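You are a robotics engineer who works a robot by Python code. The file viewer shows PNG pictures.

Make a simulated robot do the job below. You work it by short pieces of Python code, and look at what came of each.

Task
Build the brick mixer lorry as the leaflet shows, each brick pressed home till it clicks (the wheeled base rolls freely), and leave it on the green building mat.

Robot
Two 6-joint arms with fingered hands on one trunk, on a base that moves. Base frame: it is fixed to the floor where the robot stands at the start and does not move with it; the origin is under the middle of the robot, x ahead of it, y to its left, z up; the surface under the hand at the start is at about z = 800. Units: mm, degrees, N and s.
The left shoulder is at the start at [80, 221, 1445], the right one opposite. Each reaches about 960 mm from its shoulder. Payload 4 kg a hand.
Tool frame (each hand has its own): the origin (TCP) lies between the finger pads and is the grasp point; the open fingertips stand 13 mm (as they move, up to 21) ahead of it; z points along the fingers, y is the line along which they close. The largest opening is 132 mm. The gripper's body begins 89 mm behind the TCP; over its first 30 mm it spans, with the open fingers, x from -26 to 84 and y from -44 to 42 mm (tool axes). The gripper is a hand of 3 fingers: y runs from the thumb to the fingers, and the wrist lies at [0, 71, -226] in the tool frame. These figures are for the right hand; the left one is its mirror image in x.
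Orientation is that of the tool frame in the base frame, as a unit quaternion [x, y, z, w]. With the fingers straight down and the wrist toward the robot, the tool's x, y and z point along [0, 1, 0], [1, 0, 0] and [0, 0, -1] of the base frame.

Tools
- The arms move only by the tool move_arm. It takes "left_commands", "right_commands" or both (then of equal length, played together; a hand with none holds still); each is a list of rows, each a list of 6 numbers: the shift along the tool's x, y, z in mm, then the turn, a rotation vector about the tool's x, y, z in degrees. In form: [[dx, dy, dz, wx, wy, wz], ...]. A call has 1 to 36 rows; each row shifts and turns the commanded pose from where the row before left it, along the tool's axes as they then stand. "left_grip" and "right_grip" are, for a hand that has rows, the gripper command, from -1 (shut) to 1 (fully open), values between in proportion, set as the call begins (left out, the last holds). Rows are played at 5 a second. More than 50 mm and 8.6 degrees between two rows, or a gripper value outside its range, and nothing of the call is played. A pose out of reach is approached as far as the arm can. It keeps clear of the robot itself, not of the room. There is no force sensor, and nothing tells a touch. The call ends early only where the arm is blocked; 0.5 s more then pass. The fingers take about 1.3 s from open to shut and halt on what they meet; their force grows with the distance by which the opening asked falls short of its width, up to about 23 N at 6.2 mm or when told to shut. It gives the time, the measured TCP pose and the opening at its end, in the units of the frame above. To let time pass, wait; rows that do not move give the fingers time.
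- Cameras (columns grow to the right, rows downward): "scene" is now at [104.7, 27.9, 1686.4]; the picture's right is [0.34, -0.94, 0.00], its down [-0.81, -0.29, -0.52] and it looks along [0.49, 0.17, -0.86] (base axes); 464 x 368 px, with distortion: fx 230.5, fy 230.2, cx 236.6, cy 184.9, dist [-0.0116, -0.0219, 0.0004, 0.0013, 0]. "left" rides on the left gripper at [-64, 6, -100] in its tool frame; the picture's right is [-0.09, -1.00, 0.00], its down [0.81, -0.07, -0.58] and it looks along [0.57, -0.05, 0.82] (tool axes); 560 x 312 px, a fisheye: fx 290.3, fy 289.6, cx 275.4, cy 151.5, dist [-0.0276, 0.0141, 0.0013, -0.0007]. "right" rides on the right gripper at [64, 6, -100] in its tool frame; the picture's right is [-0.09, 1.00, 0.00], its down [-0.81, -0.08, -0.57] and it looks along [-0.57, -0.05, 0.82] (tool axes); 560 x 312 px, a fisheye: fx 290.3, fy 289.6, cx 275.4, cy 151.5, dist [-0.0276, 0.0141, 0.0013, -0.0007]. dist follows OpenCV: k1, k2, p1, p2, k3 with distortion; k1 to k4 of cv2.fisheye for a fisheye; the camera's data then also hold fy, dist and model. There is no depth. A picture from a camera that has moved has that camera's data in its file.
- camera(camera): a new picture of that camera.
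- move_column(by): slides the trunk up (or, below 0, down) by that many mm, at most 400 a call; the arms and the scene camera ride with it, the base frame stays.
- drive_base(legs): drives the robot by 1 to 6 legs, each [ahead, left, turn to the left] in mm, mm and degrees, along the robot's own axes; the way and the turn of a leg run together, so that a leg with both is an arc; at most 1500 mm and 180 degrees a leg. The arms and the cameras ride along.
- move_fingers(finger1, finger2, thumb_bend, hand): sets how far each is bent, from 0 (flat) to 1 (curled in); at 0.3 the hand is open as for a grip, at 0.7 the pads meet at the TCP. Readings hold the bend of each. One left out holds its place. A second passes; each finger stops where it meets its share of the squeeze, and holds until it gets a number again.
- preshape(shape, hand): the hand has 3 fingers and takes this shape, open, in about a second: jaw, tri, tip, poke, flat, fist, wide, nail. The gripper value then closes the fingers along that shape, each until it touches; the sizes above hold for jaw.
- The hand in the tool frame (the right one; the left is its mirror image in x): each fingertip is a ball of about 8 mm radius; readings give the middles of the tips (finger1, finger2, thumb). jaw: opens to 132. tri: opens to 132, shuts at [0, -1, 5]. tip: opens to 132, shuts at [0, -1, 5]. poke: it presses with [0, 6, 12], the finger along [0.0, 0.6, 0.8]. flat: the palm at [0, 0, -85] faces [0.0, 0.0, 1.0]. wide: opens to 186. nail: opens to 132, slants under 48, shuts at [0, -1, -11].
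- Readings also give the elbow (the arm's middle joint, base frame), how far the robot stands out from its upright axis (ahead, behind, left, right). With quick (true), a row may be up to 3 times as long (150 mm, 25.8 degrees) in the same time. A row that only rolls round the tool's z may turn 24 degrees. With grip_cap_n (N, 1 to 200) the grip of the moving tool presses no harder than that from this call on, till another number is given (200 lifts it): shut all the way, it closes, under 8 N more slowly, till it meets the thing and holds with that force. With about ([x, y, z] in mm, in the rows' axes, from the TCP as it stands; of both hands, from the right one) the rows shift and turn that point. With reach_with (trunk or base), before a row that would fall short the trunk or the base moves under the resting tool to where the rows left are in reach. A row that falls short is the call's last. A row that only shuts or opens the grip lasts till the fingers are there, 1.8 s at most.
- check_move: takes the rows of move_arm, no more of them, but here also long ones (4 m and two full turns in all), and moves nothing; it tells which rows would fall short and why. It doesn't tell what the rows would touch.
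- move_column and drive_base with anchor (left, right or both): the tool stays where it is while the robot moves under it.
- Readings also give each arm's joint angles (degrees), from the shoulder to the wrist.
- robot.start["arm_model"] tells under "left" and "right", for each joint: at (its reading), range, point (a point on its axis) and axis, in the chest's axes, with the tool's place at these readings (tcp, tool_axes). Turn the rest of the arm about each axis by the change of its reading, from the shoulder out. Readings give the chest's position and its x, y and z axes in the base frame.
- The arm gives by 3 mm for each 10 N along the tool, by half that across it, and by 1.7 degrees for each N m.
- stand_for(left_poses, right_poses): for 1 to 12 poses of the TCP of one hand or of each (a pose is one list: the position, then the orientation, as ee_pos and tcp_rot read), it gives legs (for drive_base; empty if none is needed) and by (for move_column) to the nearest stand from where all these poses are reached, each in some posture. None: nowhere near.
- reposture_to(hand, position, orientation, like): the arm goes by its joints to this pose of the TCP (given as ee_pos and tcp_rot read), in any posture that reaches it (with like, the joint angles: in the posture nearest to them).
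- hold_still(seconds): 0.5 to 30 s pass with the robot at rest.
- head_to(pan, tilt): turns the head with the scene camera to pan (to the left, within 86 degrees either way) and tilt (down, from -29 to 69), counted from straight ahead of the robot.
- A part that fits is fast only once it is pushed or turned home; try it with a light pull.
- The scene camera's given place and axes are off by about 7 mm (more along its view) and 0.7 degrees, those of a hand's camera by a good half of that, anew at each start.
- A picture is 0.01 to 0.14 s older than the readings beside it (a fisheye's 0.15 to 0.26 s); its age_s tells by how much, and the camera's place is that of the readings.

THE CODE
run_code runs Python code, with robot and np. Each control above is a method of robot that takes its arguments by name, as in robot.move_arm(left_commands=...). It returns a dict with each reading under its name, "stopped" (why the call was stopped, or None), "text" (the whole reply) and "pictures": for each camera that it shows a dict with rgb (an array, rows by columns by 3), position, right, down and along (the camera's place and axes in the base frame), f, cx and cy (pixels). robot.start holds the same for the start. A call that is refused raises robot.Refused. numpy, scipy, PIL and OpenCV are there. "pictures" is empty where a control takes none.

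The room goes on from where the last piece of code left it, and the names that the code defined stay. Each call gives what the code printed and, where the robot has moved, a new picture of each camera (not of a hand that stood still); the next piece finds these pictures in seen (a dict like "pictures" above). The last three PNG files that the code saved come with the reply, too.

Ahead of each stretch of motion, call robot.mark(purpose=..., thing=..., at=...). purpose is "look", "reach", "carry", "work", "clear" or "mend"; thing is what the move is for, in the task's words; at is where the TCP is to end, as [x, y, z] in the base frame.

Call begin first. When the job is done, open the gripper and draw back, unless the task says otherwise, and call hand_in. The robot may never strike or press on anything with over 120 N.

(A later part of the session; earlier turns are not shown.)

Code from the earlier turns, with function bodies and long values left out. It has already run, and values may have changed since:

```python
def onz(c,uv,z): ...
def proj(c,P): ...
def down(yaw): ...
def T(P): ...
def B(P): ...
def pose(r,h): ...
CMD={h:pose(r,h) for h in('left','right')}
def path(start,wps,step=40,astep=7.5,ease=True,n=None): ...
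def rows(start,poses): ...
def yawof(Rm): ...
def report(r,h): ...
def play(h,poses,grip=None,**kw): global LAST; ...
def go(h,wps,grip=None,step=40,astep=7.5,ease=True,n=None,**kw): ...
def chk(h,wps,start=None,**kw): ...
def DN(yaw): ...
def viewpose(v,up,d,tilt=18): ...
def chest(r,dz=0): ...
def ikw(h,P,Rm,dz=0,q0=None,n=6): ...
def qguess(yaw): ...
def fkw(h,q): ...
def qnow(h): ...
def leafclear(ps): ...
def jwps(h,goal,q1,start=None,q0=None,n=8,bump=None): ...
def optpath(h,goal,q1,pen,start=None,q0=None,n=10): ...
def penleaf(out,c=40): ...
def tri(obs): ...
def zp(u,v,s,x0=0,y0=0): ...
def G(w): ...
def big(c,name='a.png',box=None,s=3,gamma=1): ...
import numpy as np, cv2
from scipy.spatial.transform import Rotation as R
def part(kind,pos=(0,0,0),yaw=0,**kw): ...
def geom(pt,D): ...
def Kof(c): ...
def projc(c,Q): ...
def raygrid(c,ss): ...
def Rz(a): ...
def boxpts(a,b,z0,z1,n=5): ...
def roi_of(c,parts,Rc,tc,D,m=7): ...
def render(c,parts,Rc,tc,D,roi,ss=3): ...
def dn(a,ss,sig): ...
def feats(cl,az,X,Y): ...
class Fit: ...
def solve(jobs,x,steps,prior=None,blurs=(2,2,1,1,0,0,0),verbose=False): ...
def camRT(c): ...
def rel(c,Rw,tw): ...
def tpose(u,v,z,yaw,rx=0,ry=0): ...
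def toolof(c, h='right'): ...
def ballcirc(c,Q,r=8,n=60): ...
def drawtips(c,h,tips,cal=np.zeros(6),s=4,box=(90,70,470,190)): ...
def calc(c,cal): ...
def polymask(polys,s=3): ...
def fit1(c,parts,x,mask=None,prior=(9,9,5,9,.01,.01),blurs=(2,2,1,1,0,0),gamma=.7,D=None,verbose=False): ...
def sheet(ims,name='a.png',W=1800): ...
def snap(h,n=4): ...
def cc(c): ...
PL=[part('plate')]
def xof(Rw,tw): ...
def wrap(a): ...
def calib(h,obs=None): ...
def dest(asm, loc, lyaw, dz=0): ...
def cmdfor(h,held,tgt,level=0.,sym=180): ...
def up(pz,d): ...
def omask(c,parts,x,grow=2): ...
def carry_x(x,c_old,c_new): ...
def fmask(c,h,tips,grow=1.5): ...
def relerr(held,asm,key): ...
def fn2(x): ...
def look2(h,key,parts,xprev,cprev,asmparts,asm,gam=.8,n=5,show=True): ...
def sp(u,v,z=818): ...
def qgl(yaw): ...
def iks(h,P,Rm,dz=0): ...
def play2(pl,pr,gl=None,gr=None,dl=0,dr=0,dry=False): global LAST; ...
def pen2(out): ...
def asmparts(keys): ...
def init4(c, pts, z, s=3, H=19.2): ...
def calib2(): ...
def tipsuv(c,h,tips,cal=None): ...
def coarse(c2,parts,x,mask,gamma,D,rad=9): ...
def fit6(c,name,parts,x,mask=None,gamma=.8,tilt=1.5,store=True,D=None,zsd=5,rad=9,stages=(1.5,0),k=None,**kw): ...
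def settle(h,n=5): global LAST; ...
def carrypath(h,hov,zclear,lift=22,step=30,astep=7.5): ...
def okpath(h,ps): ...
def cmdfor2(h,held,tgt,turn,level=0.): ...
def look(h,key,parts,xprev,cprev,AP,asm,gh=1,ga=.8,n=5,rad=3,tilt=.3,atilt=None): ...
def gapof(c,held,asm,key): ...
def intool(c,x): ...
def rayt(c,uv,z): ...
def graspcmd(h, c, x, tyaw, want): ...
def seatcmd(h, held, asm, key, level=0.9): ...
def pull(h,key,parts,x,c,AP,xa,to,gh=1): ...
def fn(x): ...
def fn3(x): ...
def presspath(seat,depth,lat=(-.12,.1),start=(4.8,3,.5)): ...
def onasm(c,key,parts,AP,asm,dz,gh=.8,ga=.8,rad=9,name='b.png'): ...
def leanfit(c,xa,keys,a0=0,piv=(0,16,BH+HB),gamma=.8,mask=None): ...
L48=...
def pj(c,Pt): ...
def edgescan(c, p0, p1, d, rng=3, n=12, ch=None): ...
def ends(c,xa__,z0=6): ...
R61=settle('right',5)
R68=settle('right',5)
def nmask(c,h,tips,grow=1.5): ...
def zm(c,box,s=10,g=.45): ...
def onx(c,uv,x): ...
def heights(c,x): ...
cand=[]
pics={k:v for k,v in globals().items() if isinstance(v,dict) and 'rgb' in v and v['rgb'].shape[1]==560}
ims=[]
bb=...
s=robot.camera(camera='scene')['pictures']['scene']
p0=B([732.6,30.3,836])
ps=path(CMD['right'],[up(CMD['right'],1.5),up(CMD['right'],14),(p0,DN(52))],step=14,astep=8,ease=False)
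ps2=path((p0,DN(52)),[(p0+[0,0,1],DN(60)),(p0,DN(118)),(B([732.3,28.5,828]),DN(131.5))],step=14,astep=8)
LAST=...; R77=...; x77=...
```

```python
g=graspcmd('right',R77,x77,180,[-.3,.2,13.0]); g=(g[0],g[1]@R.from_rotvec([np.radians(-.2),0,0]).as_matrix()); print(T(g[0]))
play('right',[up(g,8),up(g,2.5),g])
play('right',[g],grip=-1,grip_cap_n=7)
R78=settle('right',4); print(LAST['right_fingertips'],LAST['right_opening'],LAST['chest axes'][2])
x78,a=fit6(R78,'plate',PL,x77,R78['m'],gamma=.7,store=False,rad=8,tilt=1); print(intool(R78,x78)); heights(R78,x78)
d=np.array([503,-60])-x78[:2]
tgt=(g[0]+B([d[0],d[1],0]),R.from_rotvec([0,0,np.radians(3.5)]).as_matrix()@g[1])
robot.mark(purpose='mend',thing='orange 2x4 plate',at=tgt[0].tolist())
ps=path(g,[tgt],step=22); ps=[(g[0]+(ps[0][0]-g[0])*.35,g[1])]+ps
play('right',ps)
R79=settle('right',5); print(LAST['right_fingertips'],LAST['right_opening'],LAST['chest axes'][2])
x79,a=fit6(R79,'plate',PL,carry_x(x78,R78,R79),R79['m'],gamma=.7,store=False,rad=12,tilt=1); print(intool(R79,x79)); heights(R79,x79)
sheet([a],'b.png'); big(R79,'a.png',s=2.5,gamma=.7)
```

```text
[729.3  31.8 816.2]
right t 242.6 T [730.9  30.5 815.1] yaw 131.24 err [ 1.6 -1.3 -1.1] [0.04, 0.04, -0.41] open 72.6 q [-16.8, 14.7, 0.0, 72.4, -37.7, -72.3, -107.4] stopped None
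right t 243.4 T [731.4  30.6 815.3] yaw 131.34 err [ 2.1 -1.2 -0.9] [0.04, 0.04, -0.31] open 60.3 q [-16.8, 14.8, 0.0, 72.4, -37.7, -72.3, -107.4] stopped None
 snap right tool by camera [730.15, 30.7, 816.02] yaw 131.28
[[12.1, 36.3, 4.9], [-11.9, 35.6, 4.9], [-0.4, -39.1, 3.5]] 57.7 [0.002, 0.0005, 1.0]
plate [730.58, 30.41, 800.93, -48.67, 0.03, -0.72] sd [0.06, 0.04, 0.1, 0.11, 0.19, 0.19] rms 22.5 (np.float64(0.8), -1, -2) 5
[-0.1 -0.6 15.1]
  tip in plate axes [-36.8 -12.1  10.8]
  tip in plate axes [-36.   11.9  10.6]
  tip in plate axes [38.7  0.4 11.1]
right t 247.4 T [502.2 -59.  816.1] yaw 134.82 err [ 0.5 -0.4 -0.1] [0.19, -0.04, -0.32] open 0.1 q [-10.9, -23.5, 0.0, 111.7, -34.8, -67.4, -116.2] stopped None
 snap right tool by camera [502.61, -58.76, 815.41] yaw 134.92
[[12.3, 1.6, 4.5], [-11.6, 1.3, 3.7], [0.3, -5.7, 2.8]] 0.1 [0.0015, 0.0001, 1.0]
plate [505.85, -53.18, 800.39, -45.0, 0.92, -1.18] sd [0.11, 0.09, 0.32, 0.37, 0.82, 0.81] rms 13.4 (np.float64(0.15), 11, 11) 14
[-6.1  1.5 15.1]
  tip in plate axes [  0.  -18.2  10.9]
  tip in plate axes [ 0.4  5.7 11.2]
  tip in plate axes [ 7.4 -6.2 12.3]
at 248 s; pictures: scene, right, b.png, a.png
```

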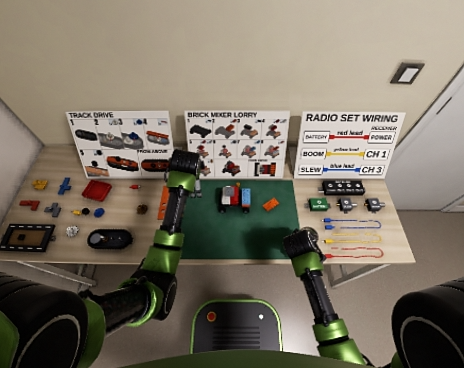

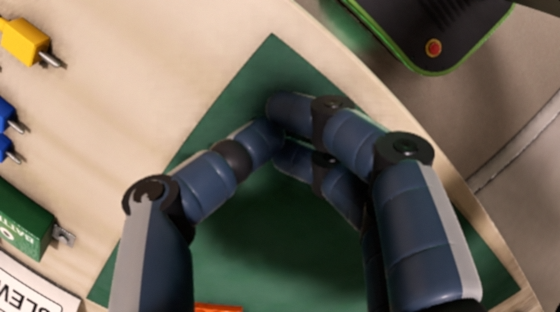

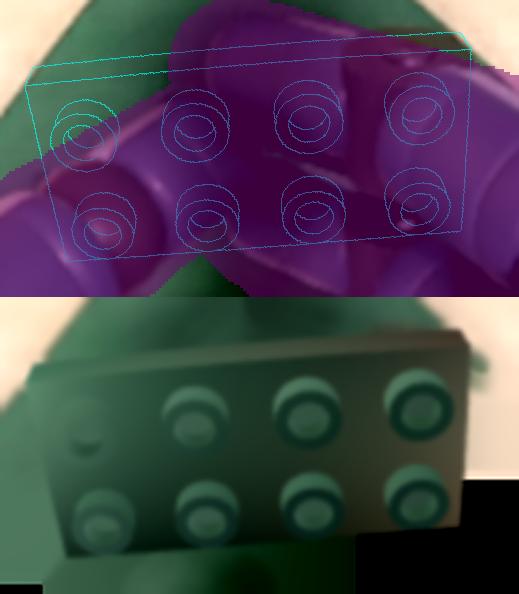

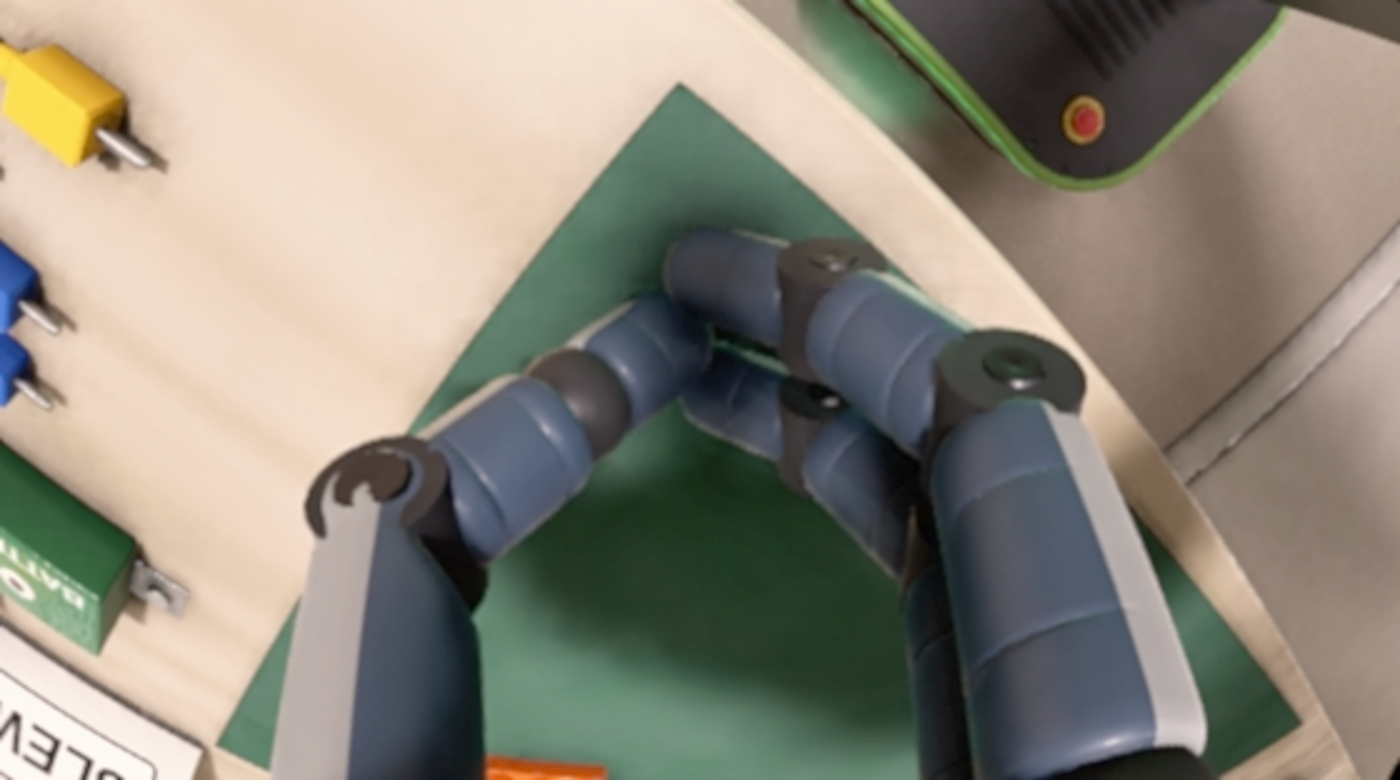

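```python
s=snap('scene',6); big(s,'a.png',box=(220,170,330,270),s=10,gamma=.8)
I=s['rgb'].astype(float); m=(I[...,0]>150)&(I[...,0]>1.6*I[...,1])&(I[...,1]>1.5*I[...,2]); m[:190]=0; m[225:]=0; m[:,:256]=0; m[:,290:]=0
vs,us=np.nonzero(m); Q=T(onz(s,np.c_[us,vs],808))[:,:2]; w_,V_=np.linalg.eigh(np.cov(Q.T)); print(len(us),Q.mean(0),np.degrees(np.arctan2(V_[1,1],V_[0,1])))
print(T(onz(cc(R79),[zp(606,768,2.5),zp(487,758,2.5)],805)))
print('corner',T(onz(cc(R79),[zp(680,84,2.5)],801)),'table edge',T(onz(cc(R79),[zp(735,0,2.5),zp(900,150,2.5),zp(1050,320,2.5)],799)))
```

```text
84 [710.3  21.9] 122.52937693083466
[[664.7  36.7 805. ]
 [691.4   1.5 805. ]]
corner [[473.  -86.1 801. ]] table edge [[457.  -88.3 799. ]
 [457.2 -50.7 799. ]
 [458.4  -0.5 799. ]]
at 248 s; pictures: a.png
```

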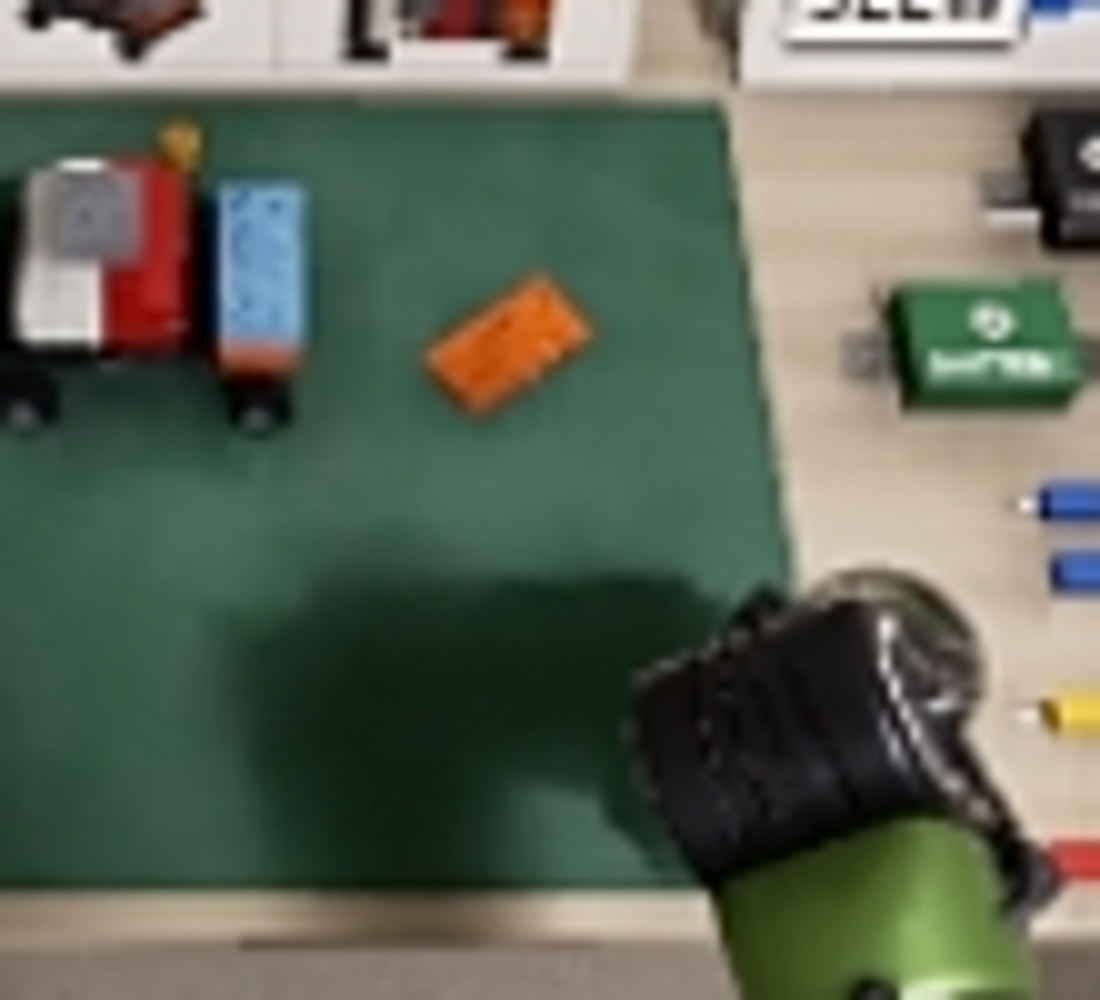

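```python
hv=(B([696.5,22,850]),DN(127))
robot.mark(purpose='mend',thing='orange 2x4 plate',at=B([696.5,22,822]).tolist())
c0=CMD['right']
go('right',[up(c0,[8,3,14]),(B([620,-10,854]),DN(130)),hv],step=40,grip=G(15.5),grip_cap_n=200)
R80=settle('right',5); print(LAST['right_fingertips'],LAST['right_opening'],LAST['chest axes'][2])
x80,a=fit6(R80,'plate',PL,[696.7,20.7,801,-53],R80['m'],gamma=.7,store=False,rad=14,tilt=.3); print(intool(R80,x80)); heights(R80,x80)
sheet([a],'b.png'); big(R80,'a.png',s=2.5,gamma=.7)
```

```text
right t 249.9 T [698.7  19.1 848.5] yaw 126.93 err [ 2.2 -2.9 -1.5] [0.31, 0.19, -0.07] open 16.1 q [-16.8, 9.7, 0.0, 84.7, -37.4, -80.7, -108.4] stopped None
 snap right tool by camera [700.01, 18.99, 848.59] yaw 126.90
[[12.3, 15.4, 5.0], [-12.0, 16.1, 5.1], [0.4, -16.1, 3.3]] 16.1 [0.0024, 0.0005, 1.0]
plate [701.19, 22.21, 802.11, -54.27, 0.03, -0.23] sd [0.09, 0.05, 0.18, 0.15, 0.22, 0.22] rms 17.0 (np.float64(0.63), -2, 8) 7
[-2.9  1.5 46.5]
  tip in plate axes [-13.2 -15.3  41.7]
  tip in plate axes [-14.4   9.   41.5]
  tip in plate axes [18.1 -2.8 43.1]
at 250 s; pictures: scene, right, b.png, a.png
```

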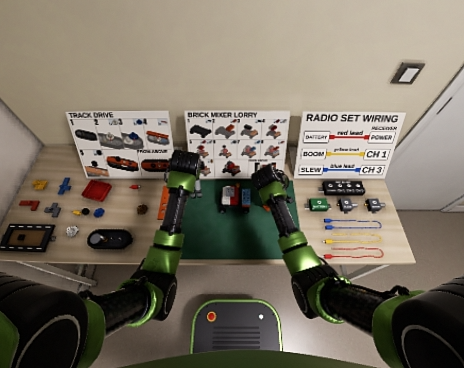

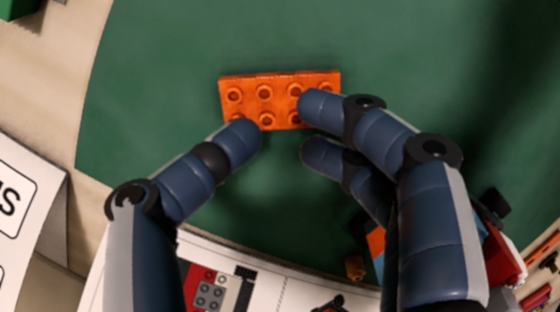

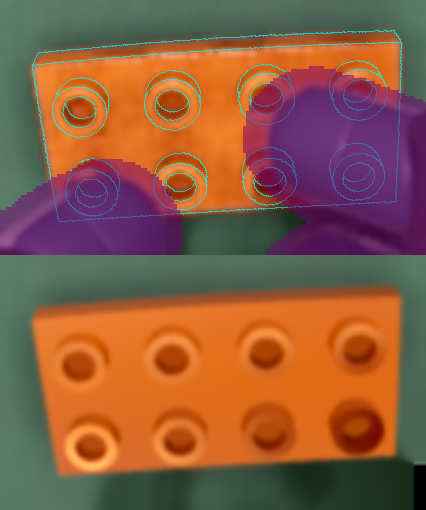

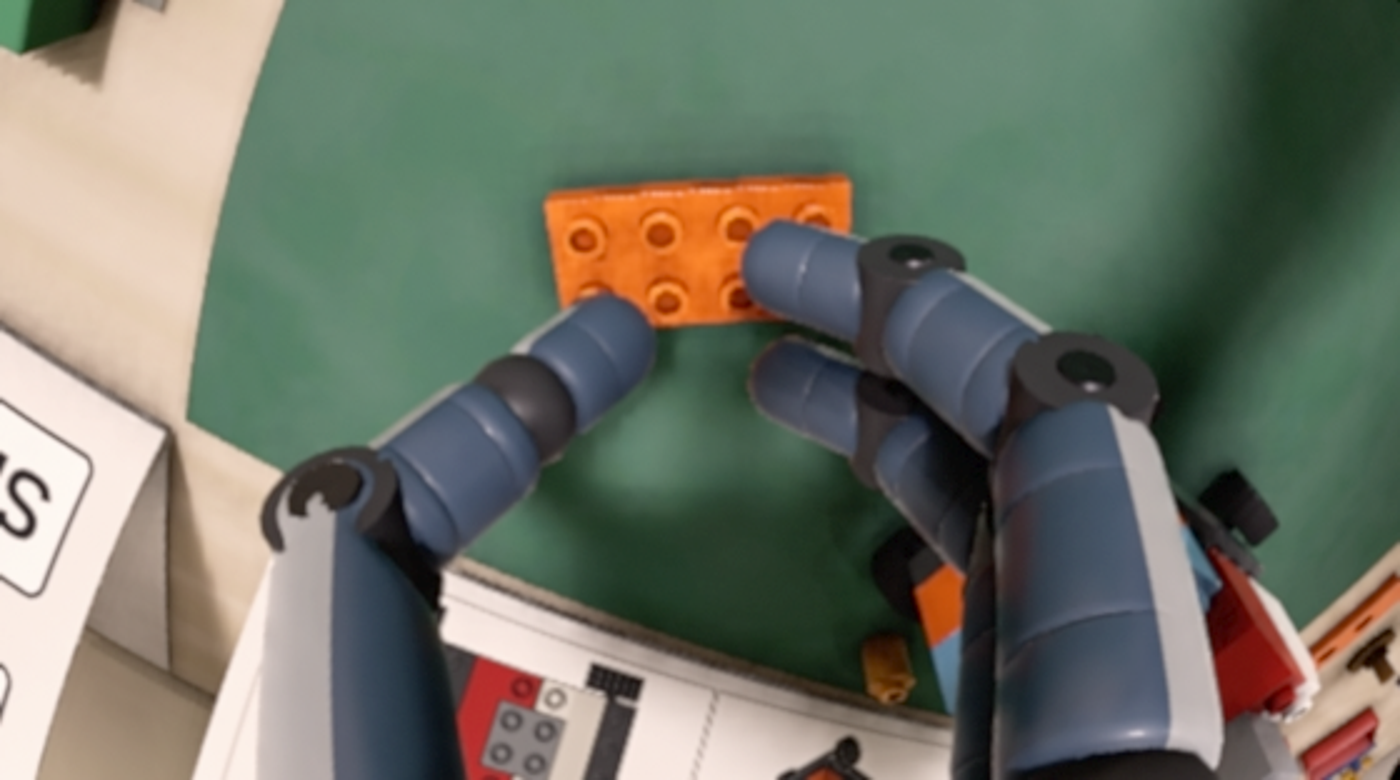

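```python
g=graspcmd('right',R80,x80,180,[-.3,.2,18.5]); g=(g[0],g[1]@R.from_rotvec([np.radians(-1),0,0]).as_matrix()); print(T(g[0]))
play('right',[up(g,15),up(g,6),up(g,2),g])
R81=settle('right',4); print(LAST['right_fingertips'],LAST['right_opening'],LAST['chest axes'][2])
x81,a=fit6(R81,'plate',PL,x80,R81['m'],gamma=.7,store=False,rad=8,tilt=.5); print(intool(R81,x81)); heights(R81,x81)
d=np.array([497,-62])-x81[:2]
tgt=(g[0]+B([d[0],d[1],0]),R.from_rotvec([0,0,np.radians(-45-x81[3])]).as_matrix()@g[1])
PS=path(g,[tgt],step=20); PS=[(g[0]+(PS[0][0]-g[0])*.4,g[1])]+PS; print(len(PS))
robot.mark(purpose='mend',thing='orange 2x4 plate',at=tgt[0].tolist())
if LAST['chest axes'][2][0]<.0021:
    play('right',PS[:5])
    R82=settle('right',4); print(LAST['chest axes'][2])
    x82,a=fit6(R82,'plate',PL,carry_x(x81,R81,R82),R82['m'],gamma=.7,store=False,rad=10,tilt=.5); print(intool(R82,x82)); heights(R82,x82)
    big(R82,'a.png',s=2.5,gamma=.7)
sheet([a],'b.png')
```

```text
[697.5  24.9 822. ]
right t 251.8 T [698.2  23.3 823.8] yaw 125.95 err [ 0.7 -1.6  1.8] [0.46, 0.53, 0.12] open 16.4 q [-16.7, 10.6, 0.0, 79.5, -36.9, -78.2, -105.3] stopped None
 snap right tool by camera [699.8, 23.15, 824.13] yaw 125.80
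[[11.8, 15.3, 4.8], [-11.9, 13.5, 4.6], [-0.1, -17.0, 3.5]] 13.6 [0.0018, 0.0004, 1.0]
plate [701.67, 23.31, 802.29, -54.64, -0.09, -0.68] sd [0.12, 0.06, 0.21, 0.17, 0.3, 0.31] rms 18.4 (np.float64(0.72), 2, 2) 3
[-1.6 -1.6 21.8]
  tip in plate axes [-16.1 -13.4  17.7]
  tip in plate axes [-14.5  10.3  17.7]
  tip in plate axes [16.1 -1.2 17.8]
14
right t 254.0 T [638.5  -1.6 822.9] yaw 128.57 err [ 1.9 -1.1  0.9] [0.33, 0.13, -0.13] open 15.1 q [-15.5, -0.4, 0.0, 92.7, -36.0, -77.4, -109.6] stopped None
 snap right tool by camera [637.83, -3.19, 822.29] yaw 128.56
[0.002, 0.0004, 1.0]
plate [645.21, 3.63, 797.48, -49.93, -0.47, -0.52] sd [0.32, 0.22, 0.56, 0.47, 0.46, 0.44] rms 19.8 (np.float64(0.11), 6, 10) 14
[-10.1   0.1  24.8]
  tip in plate axes [-15.7 -21.4  20.9]
  tip in plate axes [-15.    2.1  20.1]
  tip in plate axes [ 17.6 -10.4  20.7]
at 255 s; pictures: scene, right, a.png, b.png
```

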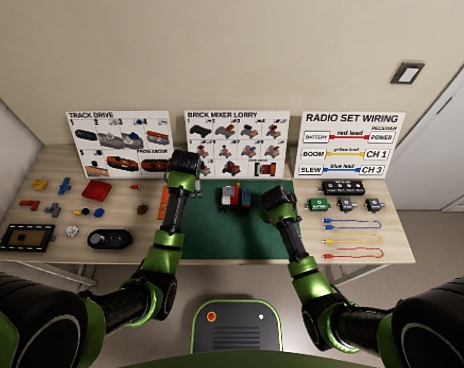

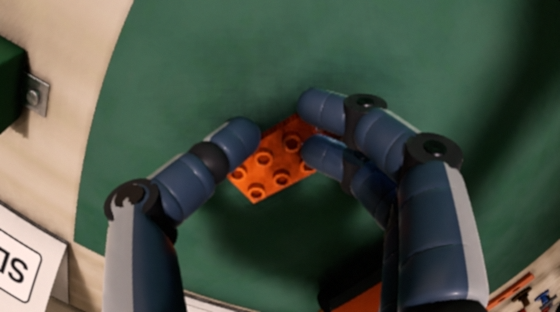

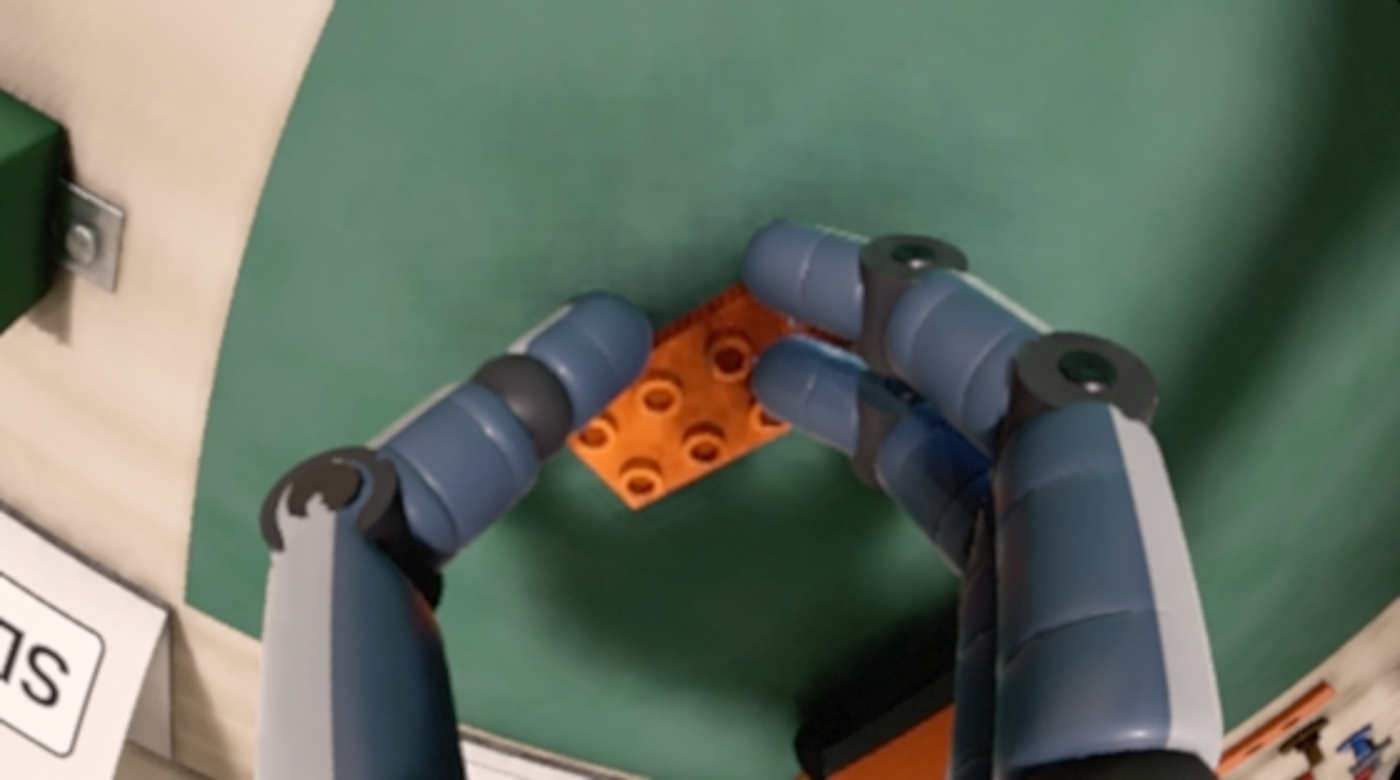

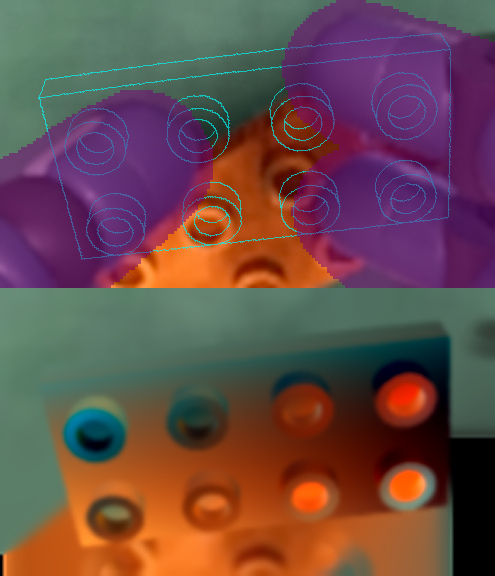

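```python
q=T(onz(cc(R82),[zp(636,510,2.5),zp(567,438,2.5),zp(790,428,2.5)],808.4)); print(q)
dl=q[2]-q[0]; dl/=np.linalg.norm(dl); ds=q[1]-q[0]; ds/=np.linalg.norm(ds); ctr=q[0]+32*dl+16*ds
x82,a=fit6(R82,'plate',PL,[ctr[0],ctr[1],802,np.degrees(np.arctan2(dl[1],dl[0]))-180],R82['m'],gamma=.7,store=False,rad=8,tilt=.3,zsd=.5); print(intool(R82,x82)); heights(R82,x82)
sheet([a],'b.png')
for P_,yw in (([672,0,815],78),([672,0,830],78),([600,-10,815],95),([510,-55,815],121)):
    q=iks('right',B(P_),DN(yw)); print(P_,yw,None if q is None else np.round(q))
```

```text
[[687.1  14.9 808.4]
 [677.   -7.6 808.4]
 [650.3  29.3 808.4]]
plate [651.89, 12.04, 801.52, -22.58, 0.1, 0.14] sd [0.1, 0.08, 0.14, 0.15, 0.2, 0.16] rms 15.3 (np.float64(0.72), -2, 1) 4
[-20.5   2.6  20.8]
  tip in plate axes [-27.  -22.   16.5]
  tip in plate axes [-15.6  -1.5  15.8]
  tip in plate axes [  7.7 -27.5  16.9]
[672, 0, 815] 78 [ -15.   15.    0.   71.  -36. -104.  -66.]
[672, 0, 830] 78 [ -15.   15.    0.   74.  -37. -106.  -68.]
[600, -10, 815] 95 [-18.   1.   0.  90. -39. -98. -81.]
[510, -55, 815] 121 [ -14.  -19.    0.  108.  -39.  -78. -103.]
at 255 s; pictures: b.png
```

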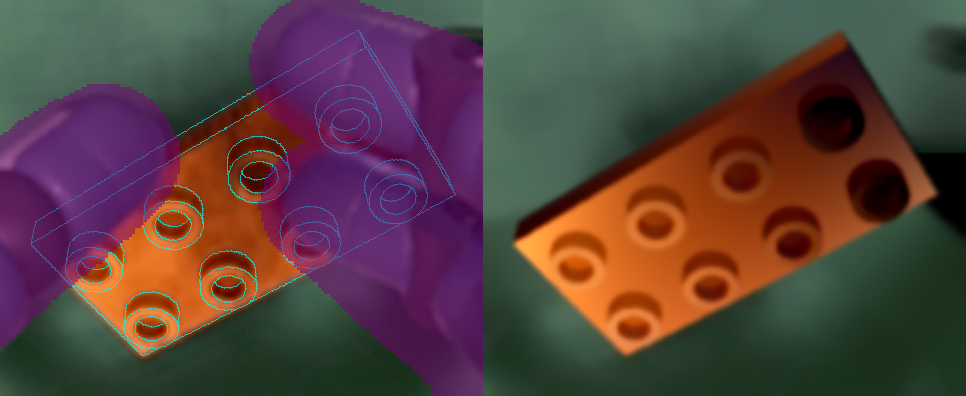

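```python
PIN=np.array([28.5,-5.8]); PHI=13.9; ZP=816.7
def pushpose(p,hd,back=0,z=ZP,pin=None,phi=None):
    pin=PIN if pin is None else pin; psi=hd-90-(PHI if phi is None else phi); a=np.radians(psi); xx=np.array([-np.sin(a),np.cos(a)]); yy=np.array([np.cos(a),np.sin(a)])
    q=np.array(p)-pin[0]*xx-pin[1]*yy-back*np.array([np.cos(np.radians(hd)),np.sin(np.radians(hd))]); return B([*q,z]),DN(psi)
def arc(p,h0,h1,Rr,n):
    out=[]; p=np.array(p,float); dh=(h1-h0)/n; ch=2*Rr*np.sin(np.radians(abs(dh))/2)
    for i in range(n):
        m=np.radians(h0+dh*(i+.5)); p=p+ch*np.array([np.cos(m),np.sin(m)]); out.append((p.copy(),h0+dh*(i+1)))
    return out
off=CMD['right'][0]-toolof(R82,'right')[0]; off[2]=0; print(T(off))
sh=lambda ps_: [(p[0]+off,p[1]) for p in ps_]
p0=x82[:2]; h0=x82[3]+270
st=sh([pushpose(p0,h0,5)])[0]; c0=CMD['right']
ps1=path(c0,[up(c0,10),up(st,14),st],step=22)
A1=arc(p0,h0,202,50,7); dirn=np.array([np.cos(np.radians(202)),np.sin(np.radians(202))])
ps2=sh([pushpose(p0,h0,0)]+[pushpose(p,h) for p,h in A1]+[pushpose(A1[-1][0]+dirn*k,202) for k in (12,26)])
if okpath('right',ps1+ps2):
    robot.mark(purpose='mend',thing='orange 2x4 plate',at=ps2[-1][0].tolist())
    play('right',ps1+ps2,grip=G(28))
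    R83=settle('right',4); print(LAST['right_fingertips'],LAST['right_opening'],LAST['chest axes'][2])
    pe=A1[-1][0]+dirn*26; print('expected',pe)
    x83,a=fit6(R83,'plate',PL,[*pe,801.5,202-270],R83['m'],gamma=.7,store=False,rad=14,tilt=.3,zsd=.7); print(intool(R83,x83)); heights(R83,x83)
    sheet([a],'b.png'); big(R83,'a.png',s=2.5,gamma=.7)
```

```text
[-1.2  2.7  0. ]
14 rows; bad [] J6 min -95.0 J7 max 118.0
right t 257.8 T [627.5 -13.3 817.3] yaw 98.09 err [ 0.9 -0.9  0.6] [0.23, -0.0, -0.01] open 27.9 q [-15.7, 3.1, 0.0, 87.4, -39.6, -95.2, -84.3] stopped None
 snap right tool by camera [629.68, -13.23, 816.47] yaw 97.97
[[12.1, 22.4, 4.8], [-12.0, 22.5, 4.5], [-0.1, -22.9, 4.1]] 27.7 [0.0019, 0.0005, 1.0]
expected [600.3 -24.9]
plate [602.65, -21.16, 801.0, -68.71, 0.14, -0.4] sd [0.04, 0.02, 0.07, 0.06, 0.14, 0.15] rms 21.3 (np.float64(0.56), 9, 5) 5
[27.9 -4.2 15.5]
  tip in plate axes [-22.2  21.5  10.6]
  tip in plate axes [-16.7  45.   10.7]
  tip in plate axes [24.7 23.  11.1]
at 258 s; pictures: scene, right, b.png, a.png
```

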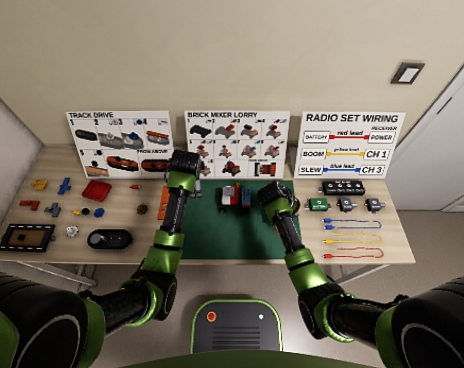

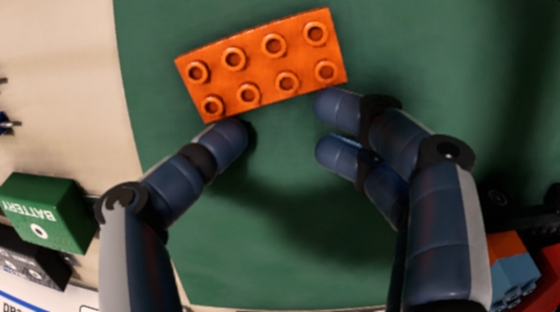

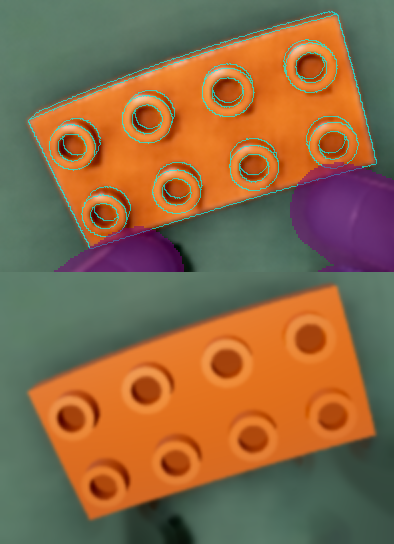

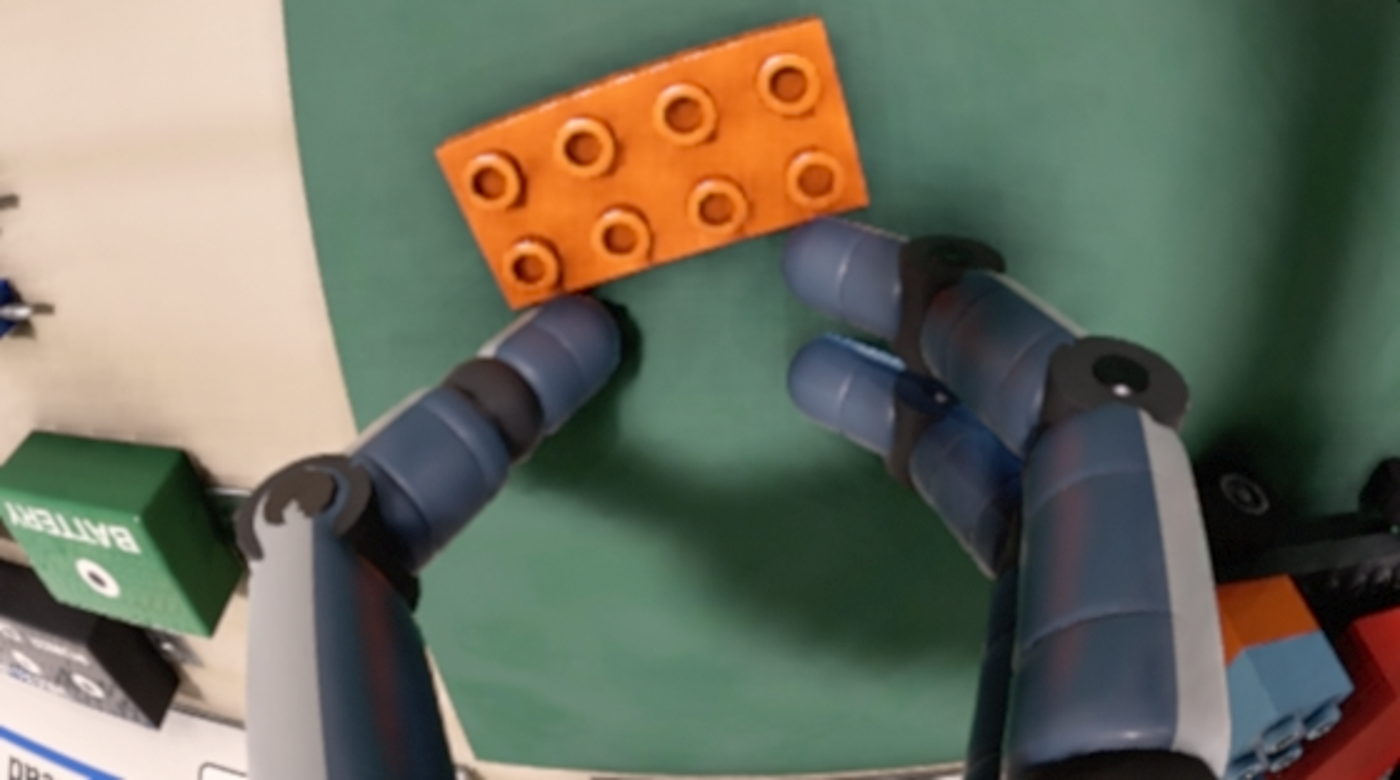

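```python
PIN=intool(R83,x83)[:2]; PHI=13.3
off=CMD['right'][0]-toolof(R83,'right')[0]; off[2]=0; off=off*.5+B([-.3,.3,0]); print(T(off))
END=np.array([479,-79.]); e242=np.array([np.cos(np.radians(242)),np.sin(np.radians(242))]); pe=END-7*e242
A2=arc([0,0],200,242,42,6); s_=pe-A2[-1][0]; d=s_-x83[:2]; hd=np.degrees(np.arctan2(d[1],d[0]))%360; print(hd,np.linalg.norm(d))
ks=[.08,.22,.4,.58,.76,.9,1]
ps=sh([pushpose(x83[:2]+d*k,hd) for k in ks]+[pushpose(s_+p,h) for p,h in A2])
if okpath('right',ps):
    robot.mark(purpose='mend',thing='orange 2x4 plate',at=ps[-1][0].tolist())
    play('right',ps)
    R84=settle('right',4); print(LAST['right_fingertips'],LAST['right_opening'],LAST['chest axes'][2]); print('expected',pe)
    x84,a=fit6(R84,'plate',PL,[*pe,801.5,242-270],R84['m'],gamma=.7,store=False,rad=14,tilt=1,zsd=.7); print(intool(R84,x84)); heights(R84,x84)
    sheet([a],'b.png'); big(R84,'a.png',s=2.5,gamma=.9)
```

```text
[-1.9  0.7  0. ]
198.09979376842995 102.72801129454697
13 rows; bad [] J6 min -98.0 J7 max 116.0
Traceback (most recent call last):
  File "code154", line 9, in <module>
    play('right',ps)
    ~~~~^^^^^^^^^^^^
  File "code7", line 36, in play
    r=robot.move_arm(**a,**kw); CMD[h]=poses[-1]; LAST=r; report(r,h); LOG.append(r)
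Refused: row 8 steps farther than a row can; nothing moved
at 258 s; pictures: scene
```

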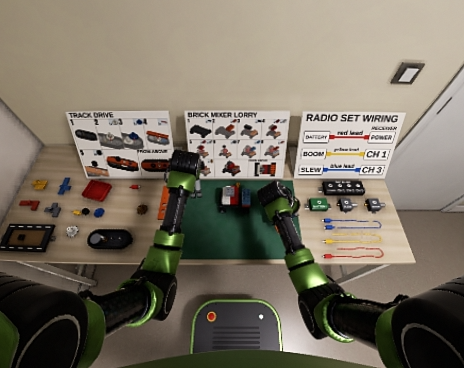

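```python
A2=arc([0,0],198.2,242,42,6); s_=pe-A2[-1][0]; d=s_-x83[:2]; hd=np.degrees(np.arctan2(d[1],d[0]))%360; print(hd,np.linalg.norm(d))
ps=sh([pushpose(x83[:2]+d*k,hd) for k in ks]+[pushpose(s_+p,h) for p,h in A2])
if okpath('right',ps):
    robot.mark(purpose='mend',thing='orange 2x4 plate',at=ps[-1][0].tolist())
    play('right',ps)
    R84=settle('right',4); print(LAST['right_fingertips'],LAST['right_opening'],LAST['chest axes'][2]); print('expected',pe)
    x84,a=fit6(R84,'plate',PL,[*pe,801.5,242-270],R84['m'],gamma=.7,store=False,rad=14,tilt=1,zsd=.7); print(intool(R84,x84)); heights(R84,x84)
    sheet([a],'b.png'); big(R84,'a.png',s=2.5,gamma=.9)
```

```text
198.08678089637004 101.40880029194052
13 rows; bad [] J6 min -98.0 J7 max 116.0
right t 261.5 T [495.7 -50.6 815.9] yaw 138.57 err [ 0.  -2.2 -0.8] [0.22, 0.08, -0.13] open 27.7 q [-13.0, -24.8, 0.0, 112.5, -34.7, -66.3, -117.3] stopped None
 snap right tool by camera [495.59, -50.57, 816.44] yaw 138.59
[[12.1, 22.4, 4.8], [-12.3, 22.1, 4.9], [-0.1, -22.9, 4.1]] 28.1 [0.0014, 0.0001, 1.0]
expected [482.3 -72.8]
plate [482.49, -75.14, 800.82, -28.78, 0.27, -1.16] sd [0.03, 0.03, 0.08, 0.07, 0.18, 0.17] rms 19.7 (np.float64(0.65), -5, -5) 4
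[27.1 -6.5 15.5]
  tip in plate axes [-24.7  21.1  11. ]
  tip in plate axes [-19.1  44.8  10.5]
  tip in plate axes [22.2 23.1 10.7]
at 262 s; pictures: scene, right, b.png, a.png
```

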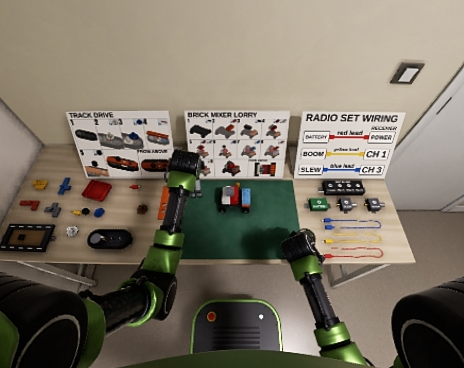

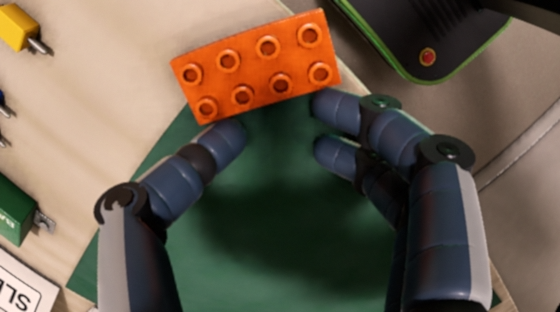

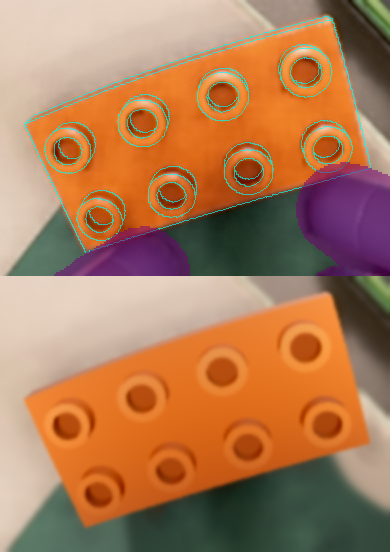

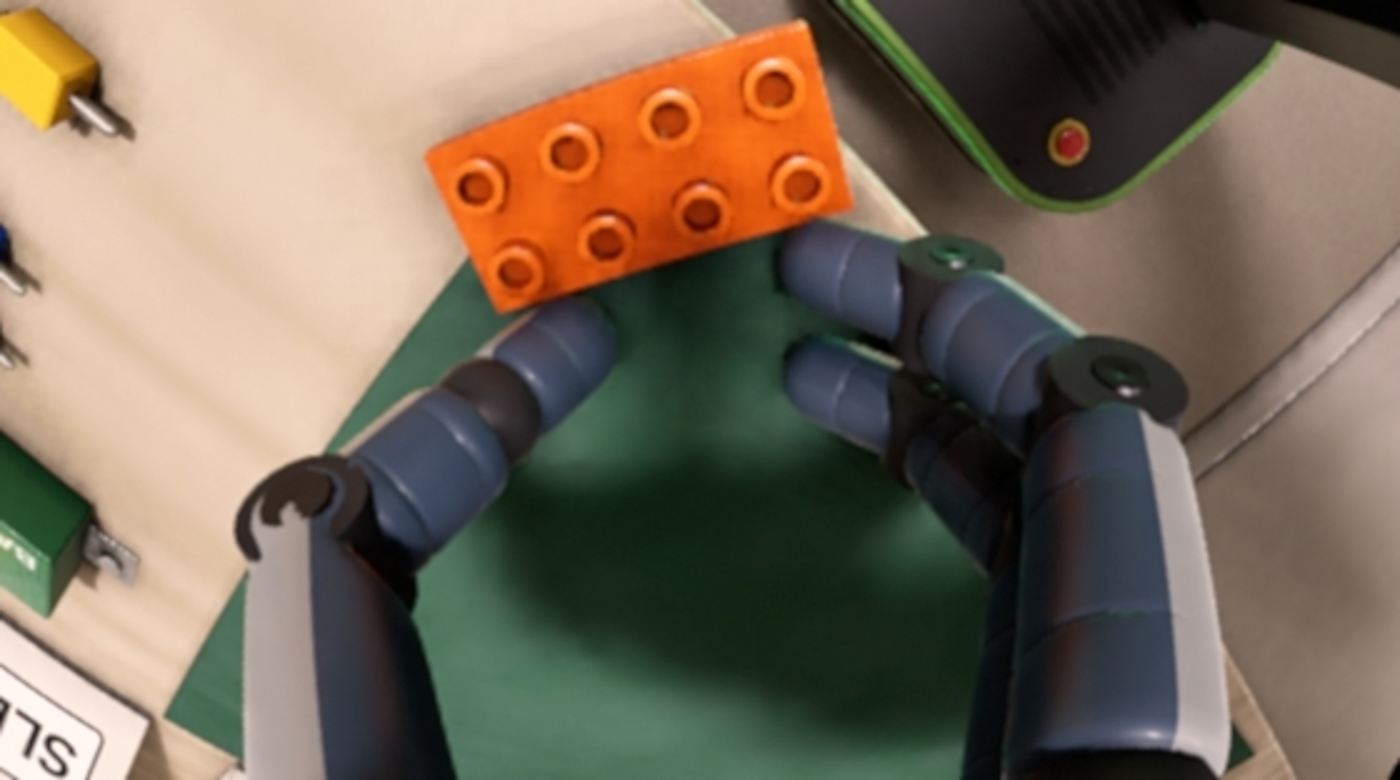

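```python
print('mat right',T(onz(cc(R84),[zp(466,264,2.5),zp(400,345,2.5),zp(335,440,2.5)],800.8)))
print('table edge',T(onz(cc(R84),[zp(700,0,2.5),zp(732,33,2.5),zp(870,170,2.5),zp(920,226,2.5)],798.8)))
big(R84,'a.png',box=(260,0,400,120),s=10,gamma=1.2)
```

```text
mat right [[518.  -86.3 800.8]
 [542.3 -86.7 800.8]
 [576.5 -86.1 800.8]]
table edge [[455.8 -86.9 798.8]
 [456.2 -79.4 798.8]
 [456.1 -45.9 798.8]
 [456.2 -31.2 798.8]]
at 262 s; pictures: a.png
```

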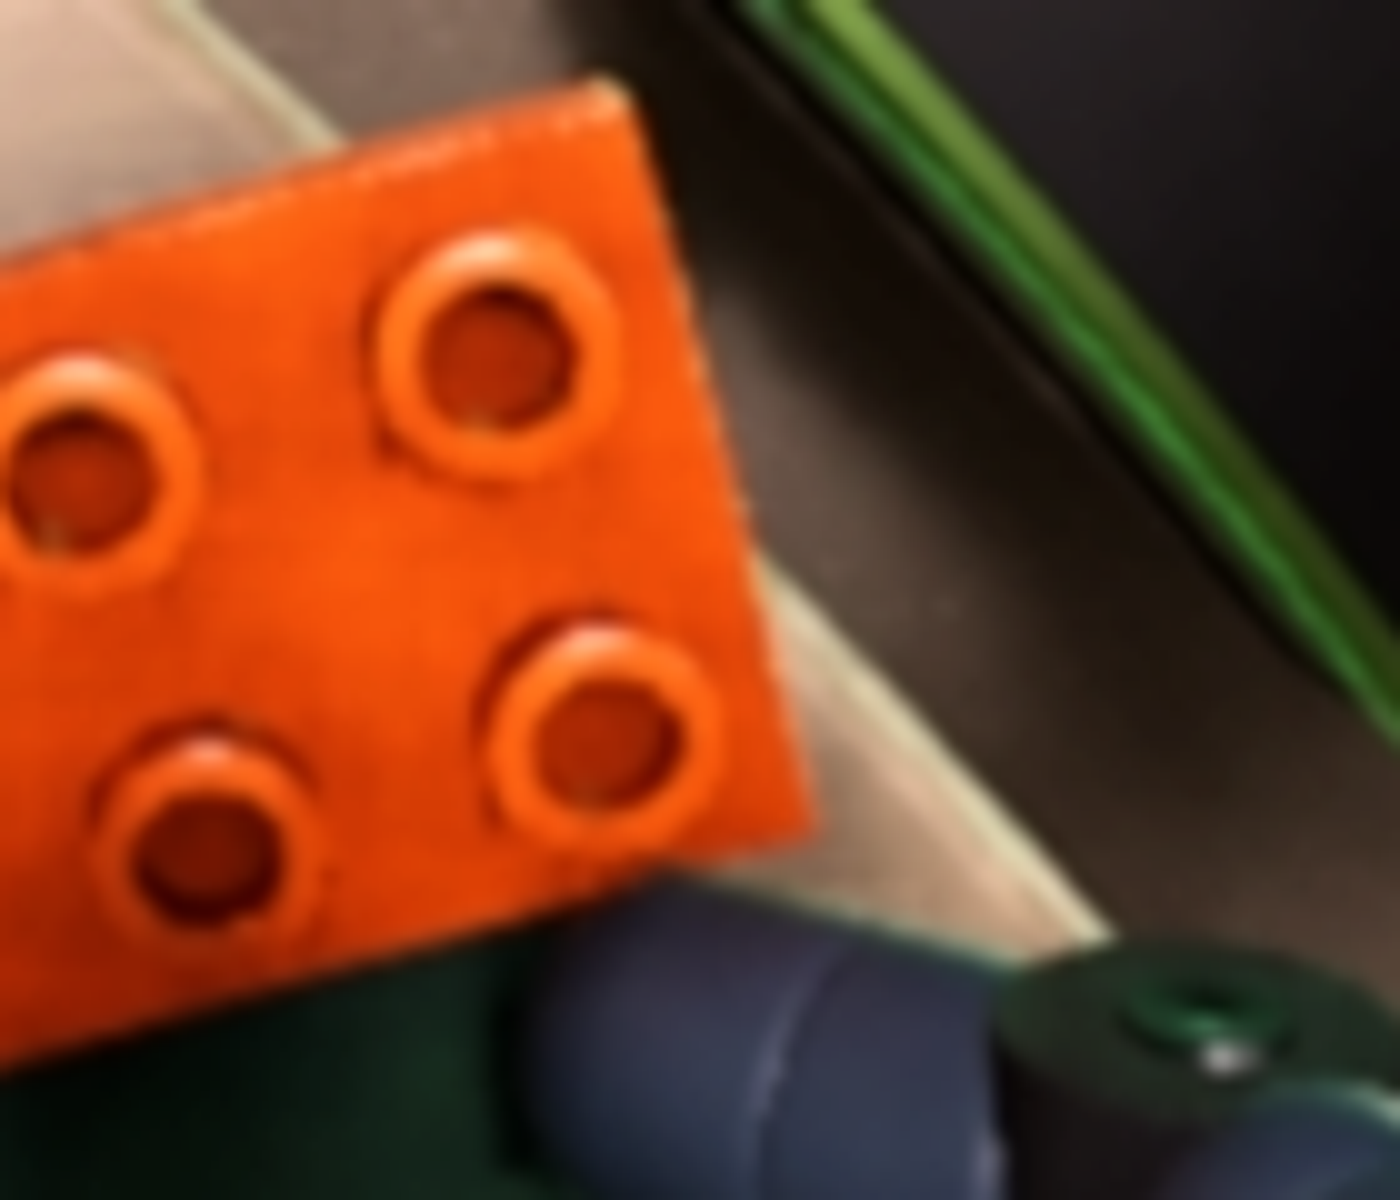

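```python
c0=CMD['right']; e=np.array([np.cos(np.radians(241.2)),np.sin(np.radians(241.2)),0])
play('right',[up(c0,e*2.5),up(c0,e*4.8),up(c0,e*4.8),up(c0,e*1+[0,0,4]),up(c0,e*0+[0,0,14])])
xg_=np.r_[x84[:2]+e[:2]*4.8,x84[2:]]
g=graspcmd('right',R84,xg_,180,[-1.3,.2,29.5]); 
# graspcmd is relative to the command at that picture
g=(g[0]+c0[0]-CMD['right'][0],g[1]); print(T(g[0]),yawof(g[1]))
go('right',[g],step=14,grip=G(75))
R85=settle('right',4); print(LAST['right_fingertips'],LAST['right_opening'],LAST['chest axes'][2])
x85,a=fit6(R85,'plate',PL,xg_,R85['m'],gamma=.7,store=False,rad=10,tilt=2,zsd=1); print(intool(R85,x85)); heights(R85,x85)
sheet([a],'b.png'); big(R85,'a.png',s=2.5,gamma=.9)
```

```text
right t 263.6 T [495.  -50.1 830.4] yaw 138.57 err [-0.7 -1.7 -0.3] [0.22, 0.08, -0.13] open 28.0 q [-13.1, -25.1, 0.0, 115.0, -34.1, -68.1, -118.6] stopped None
[479.8 -78.4 830.6] 151.33708745105602
right t 264.7 T [481.3 -80.8 830.7] yaw 151.10 err [ 1.5 -2.3  0.1] [0.31, 0.4, -0.24] open 74.4 q [-1.6, -29.5, 0.0, 117.7, -23.2, -55.1, -141.6] stopped None
 snap right tool by camera [480.95, -80.66, 829.75] yaw 150.92
[[11.8, 44.7, 6.2], [-12.1, 45.4, 4.9], [-0.2, -45.6, 4.0]] 74.4 [0.0013, 0.0001, 1.0]
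plate [481.1, -77.26, 799.78, -28.16, 1.45, -0.78] sd [0.05, 0.07, 0.13, 0.14, 0.25, 0.26] rms 23.7 (np.float64(0.64), 0, 3) 8
[-3.   1.3 30. ]
  tip in plate axes [-43.5 -13.4  24.5]
  tip in plate axes [-43.8  10.5  25.2]
  tip in plate axes [47.  -2.9 25.7]
at 265 s; pictures: scene, right, b.png, a.png
```

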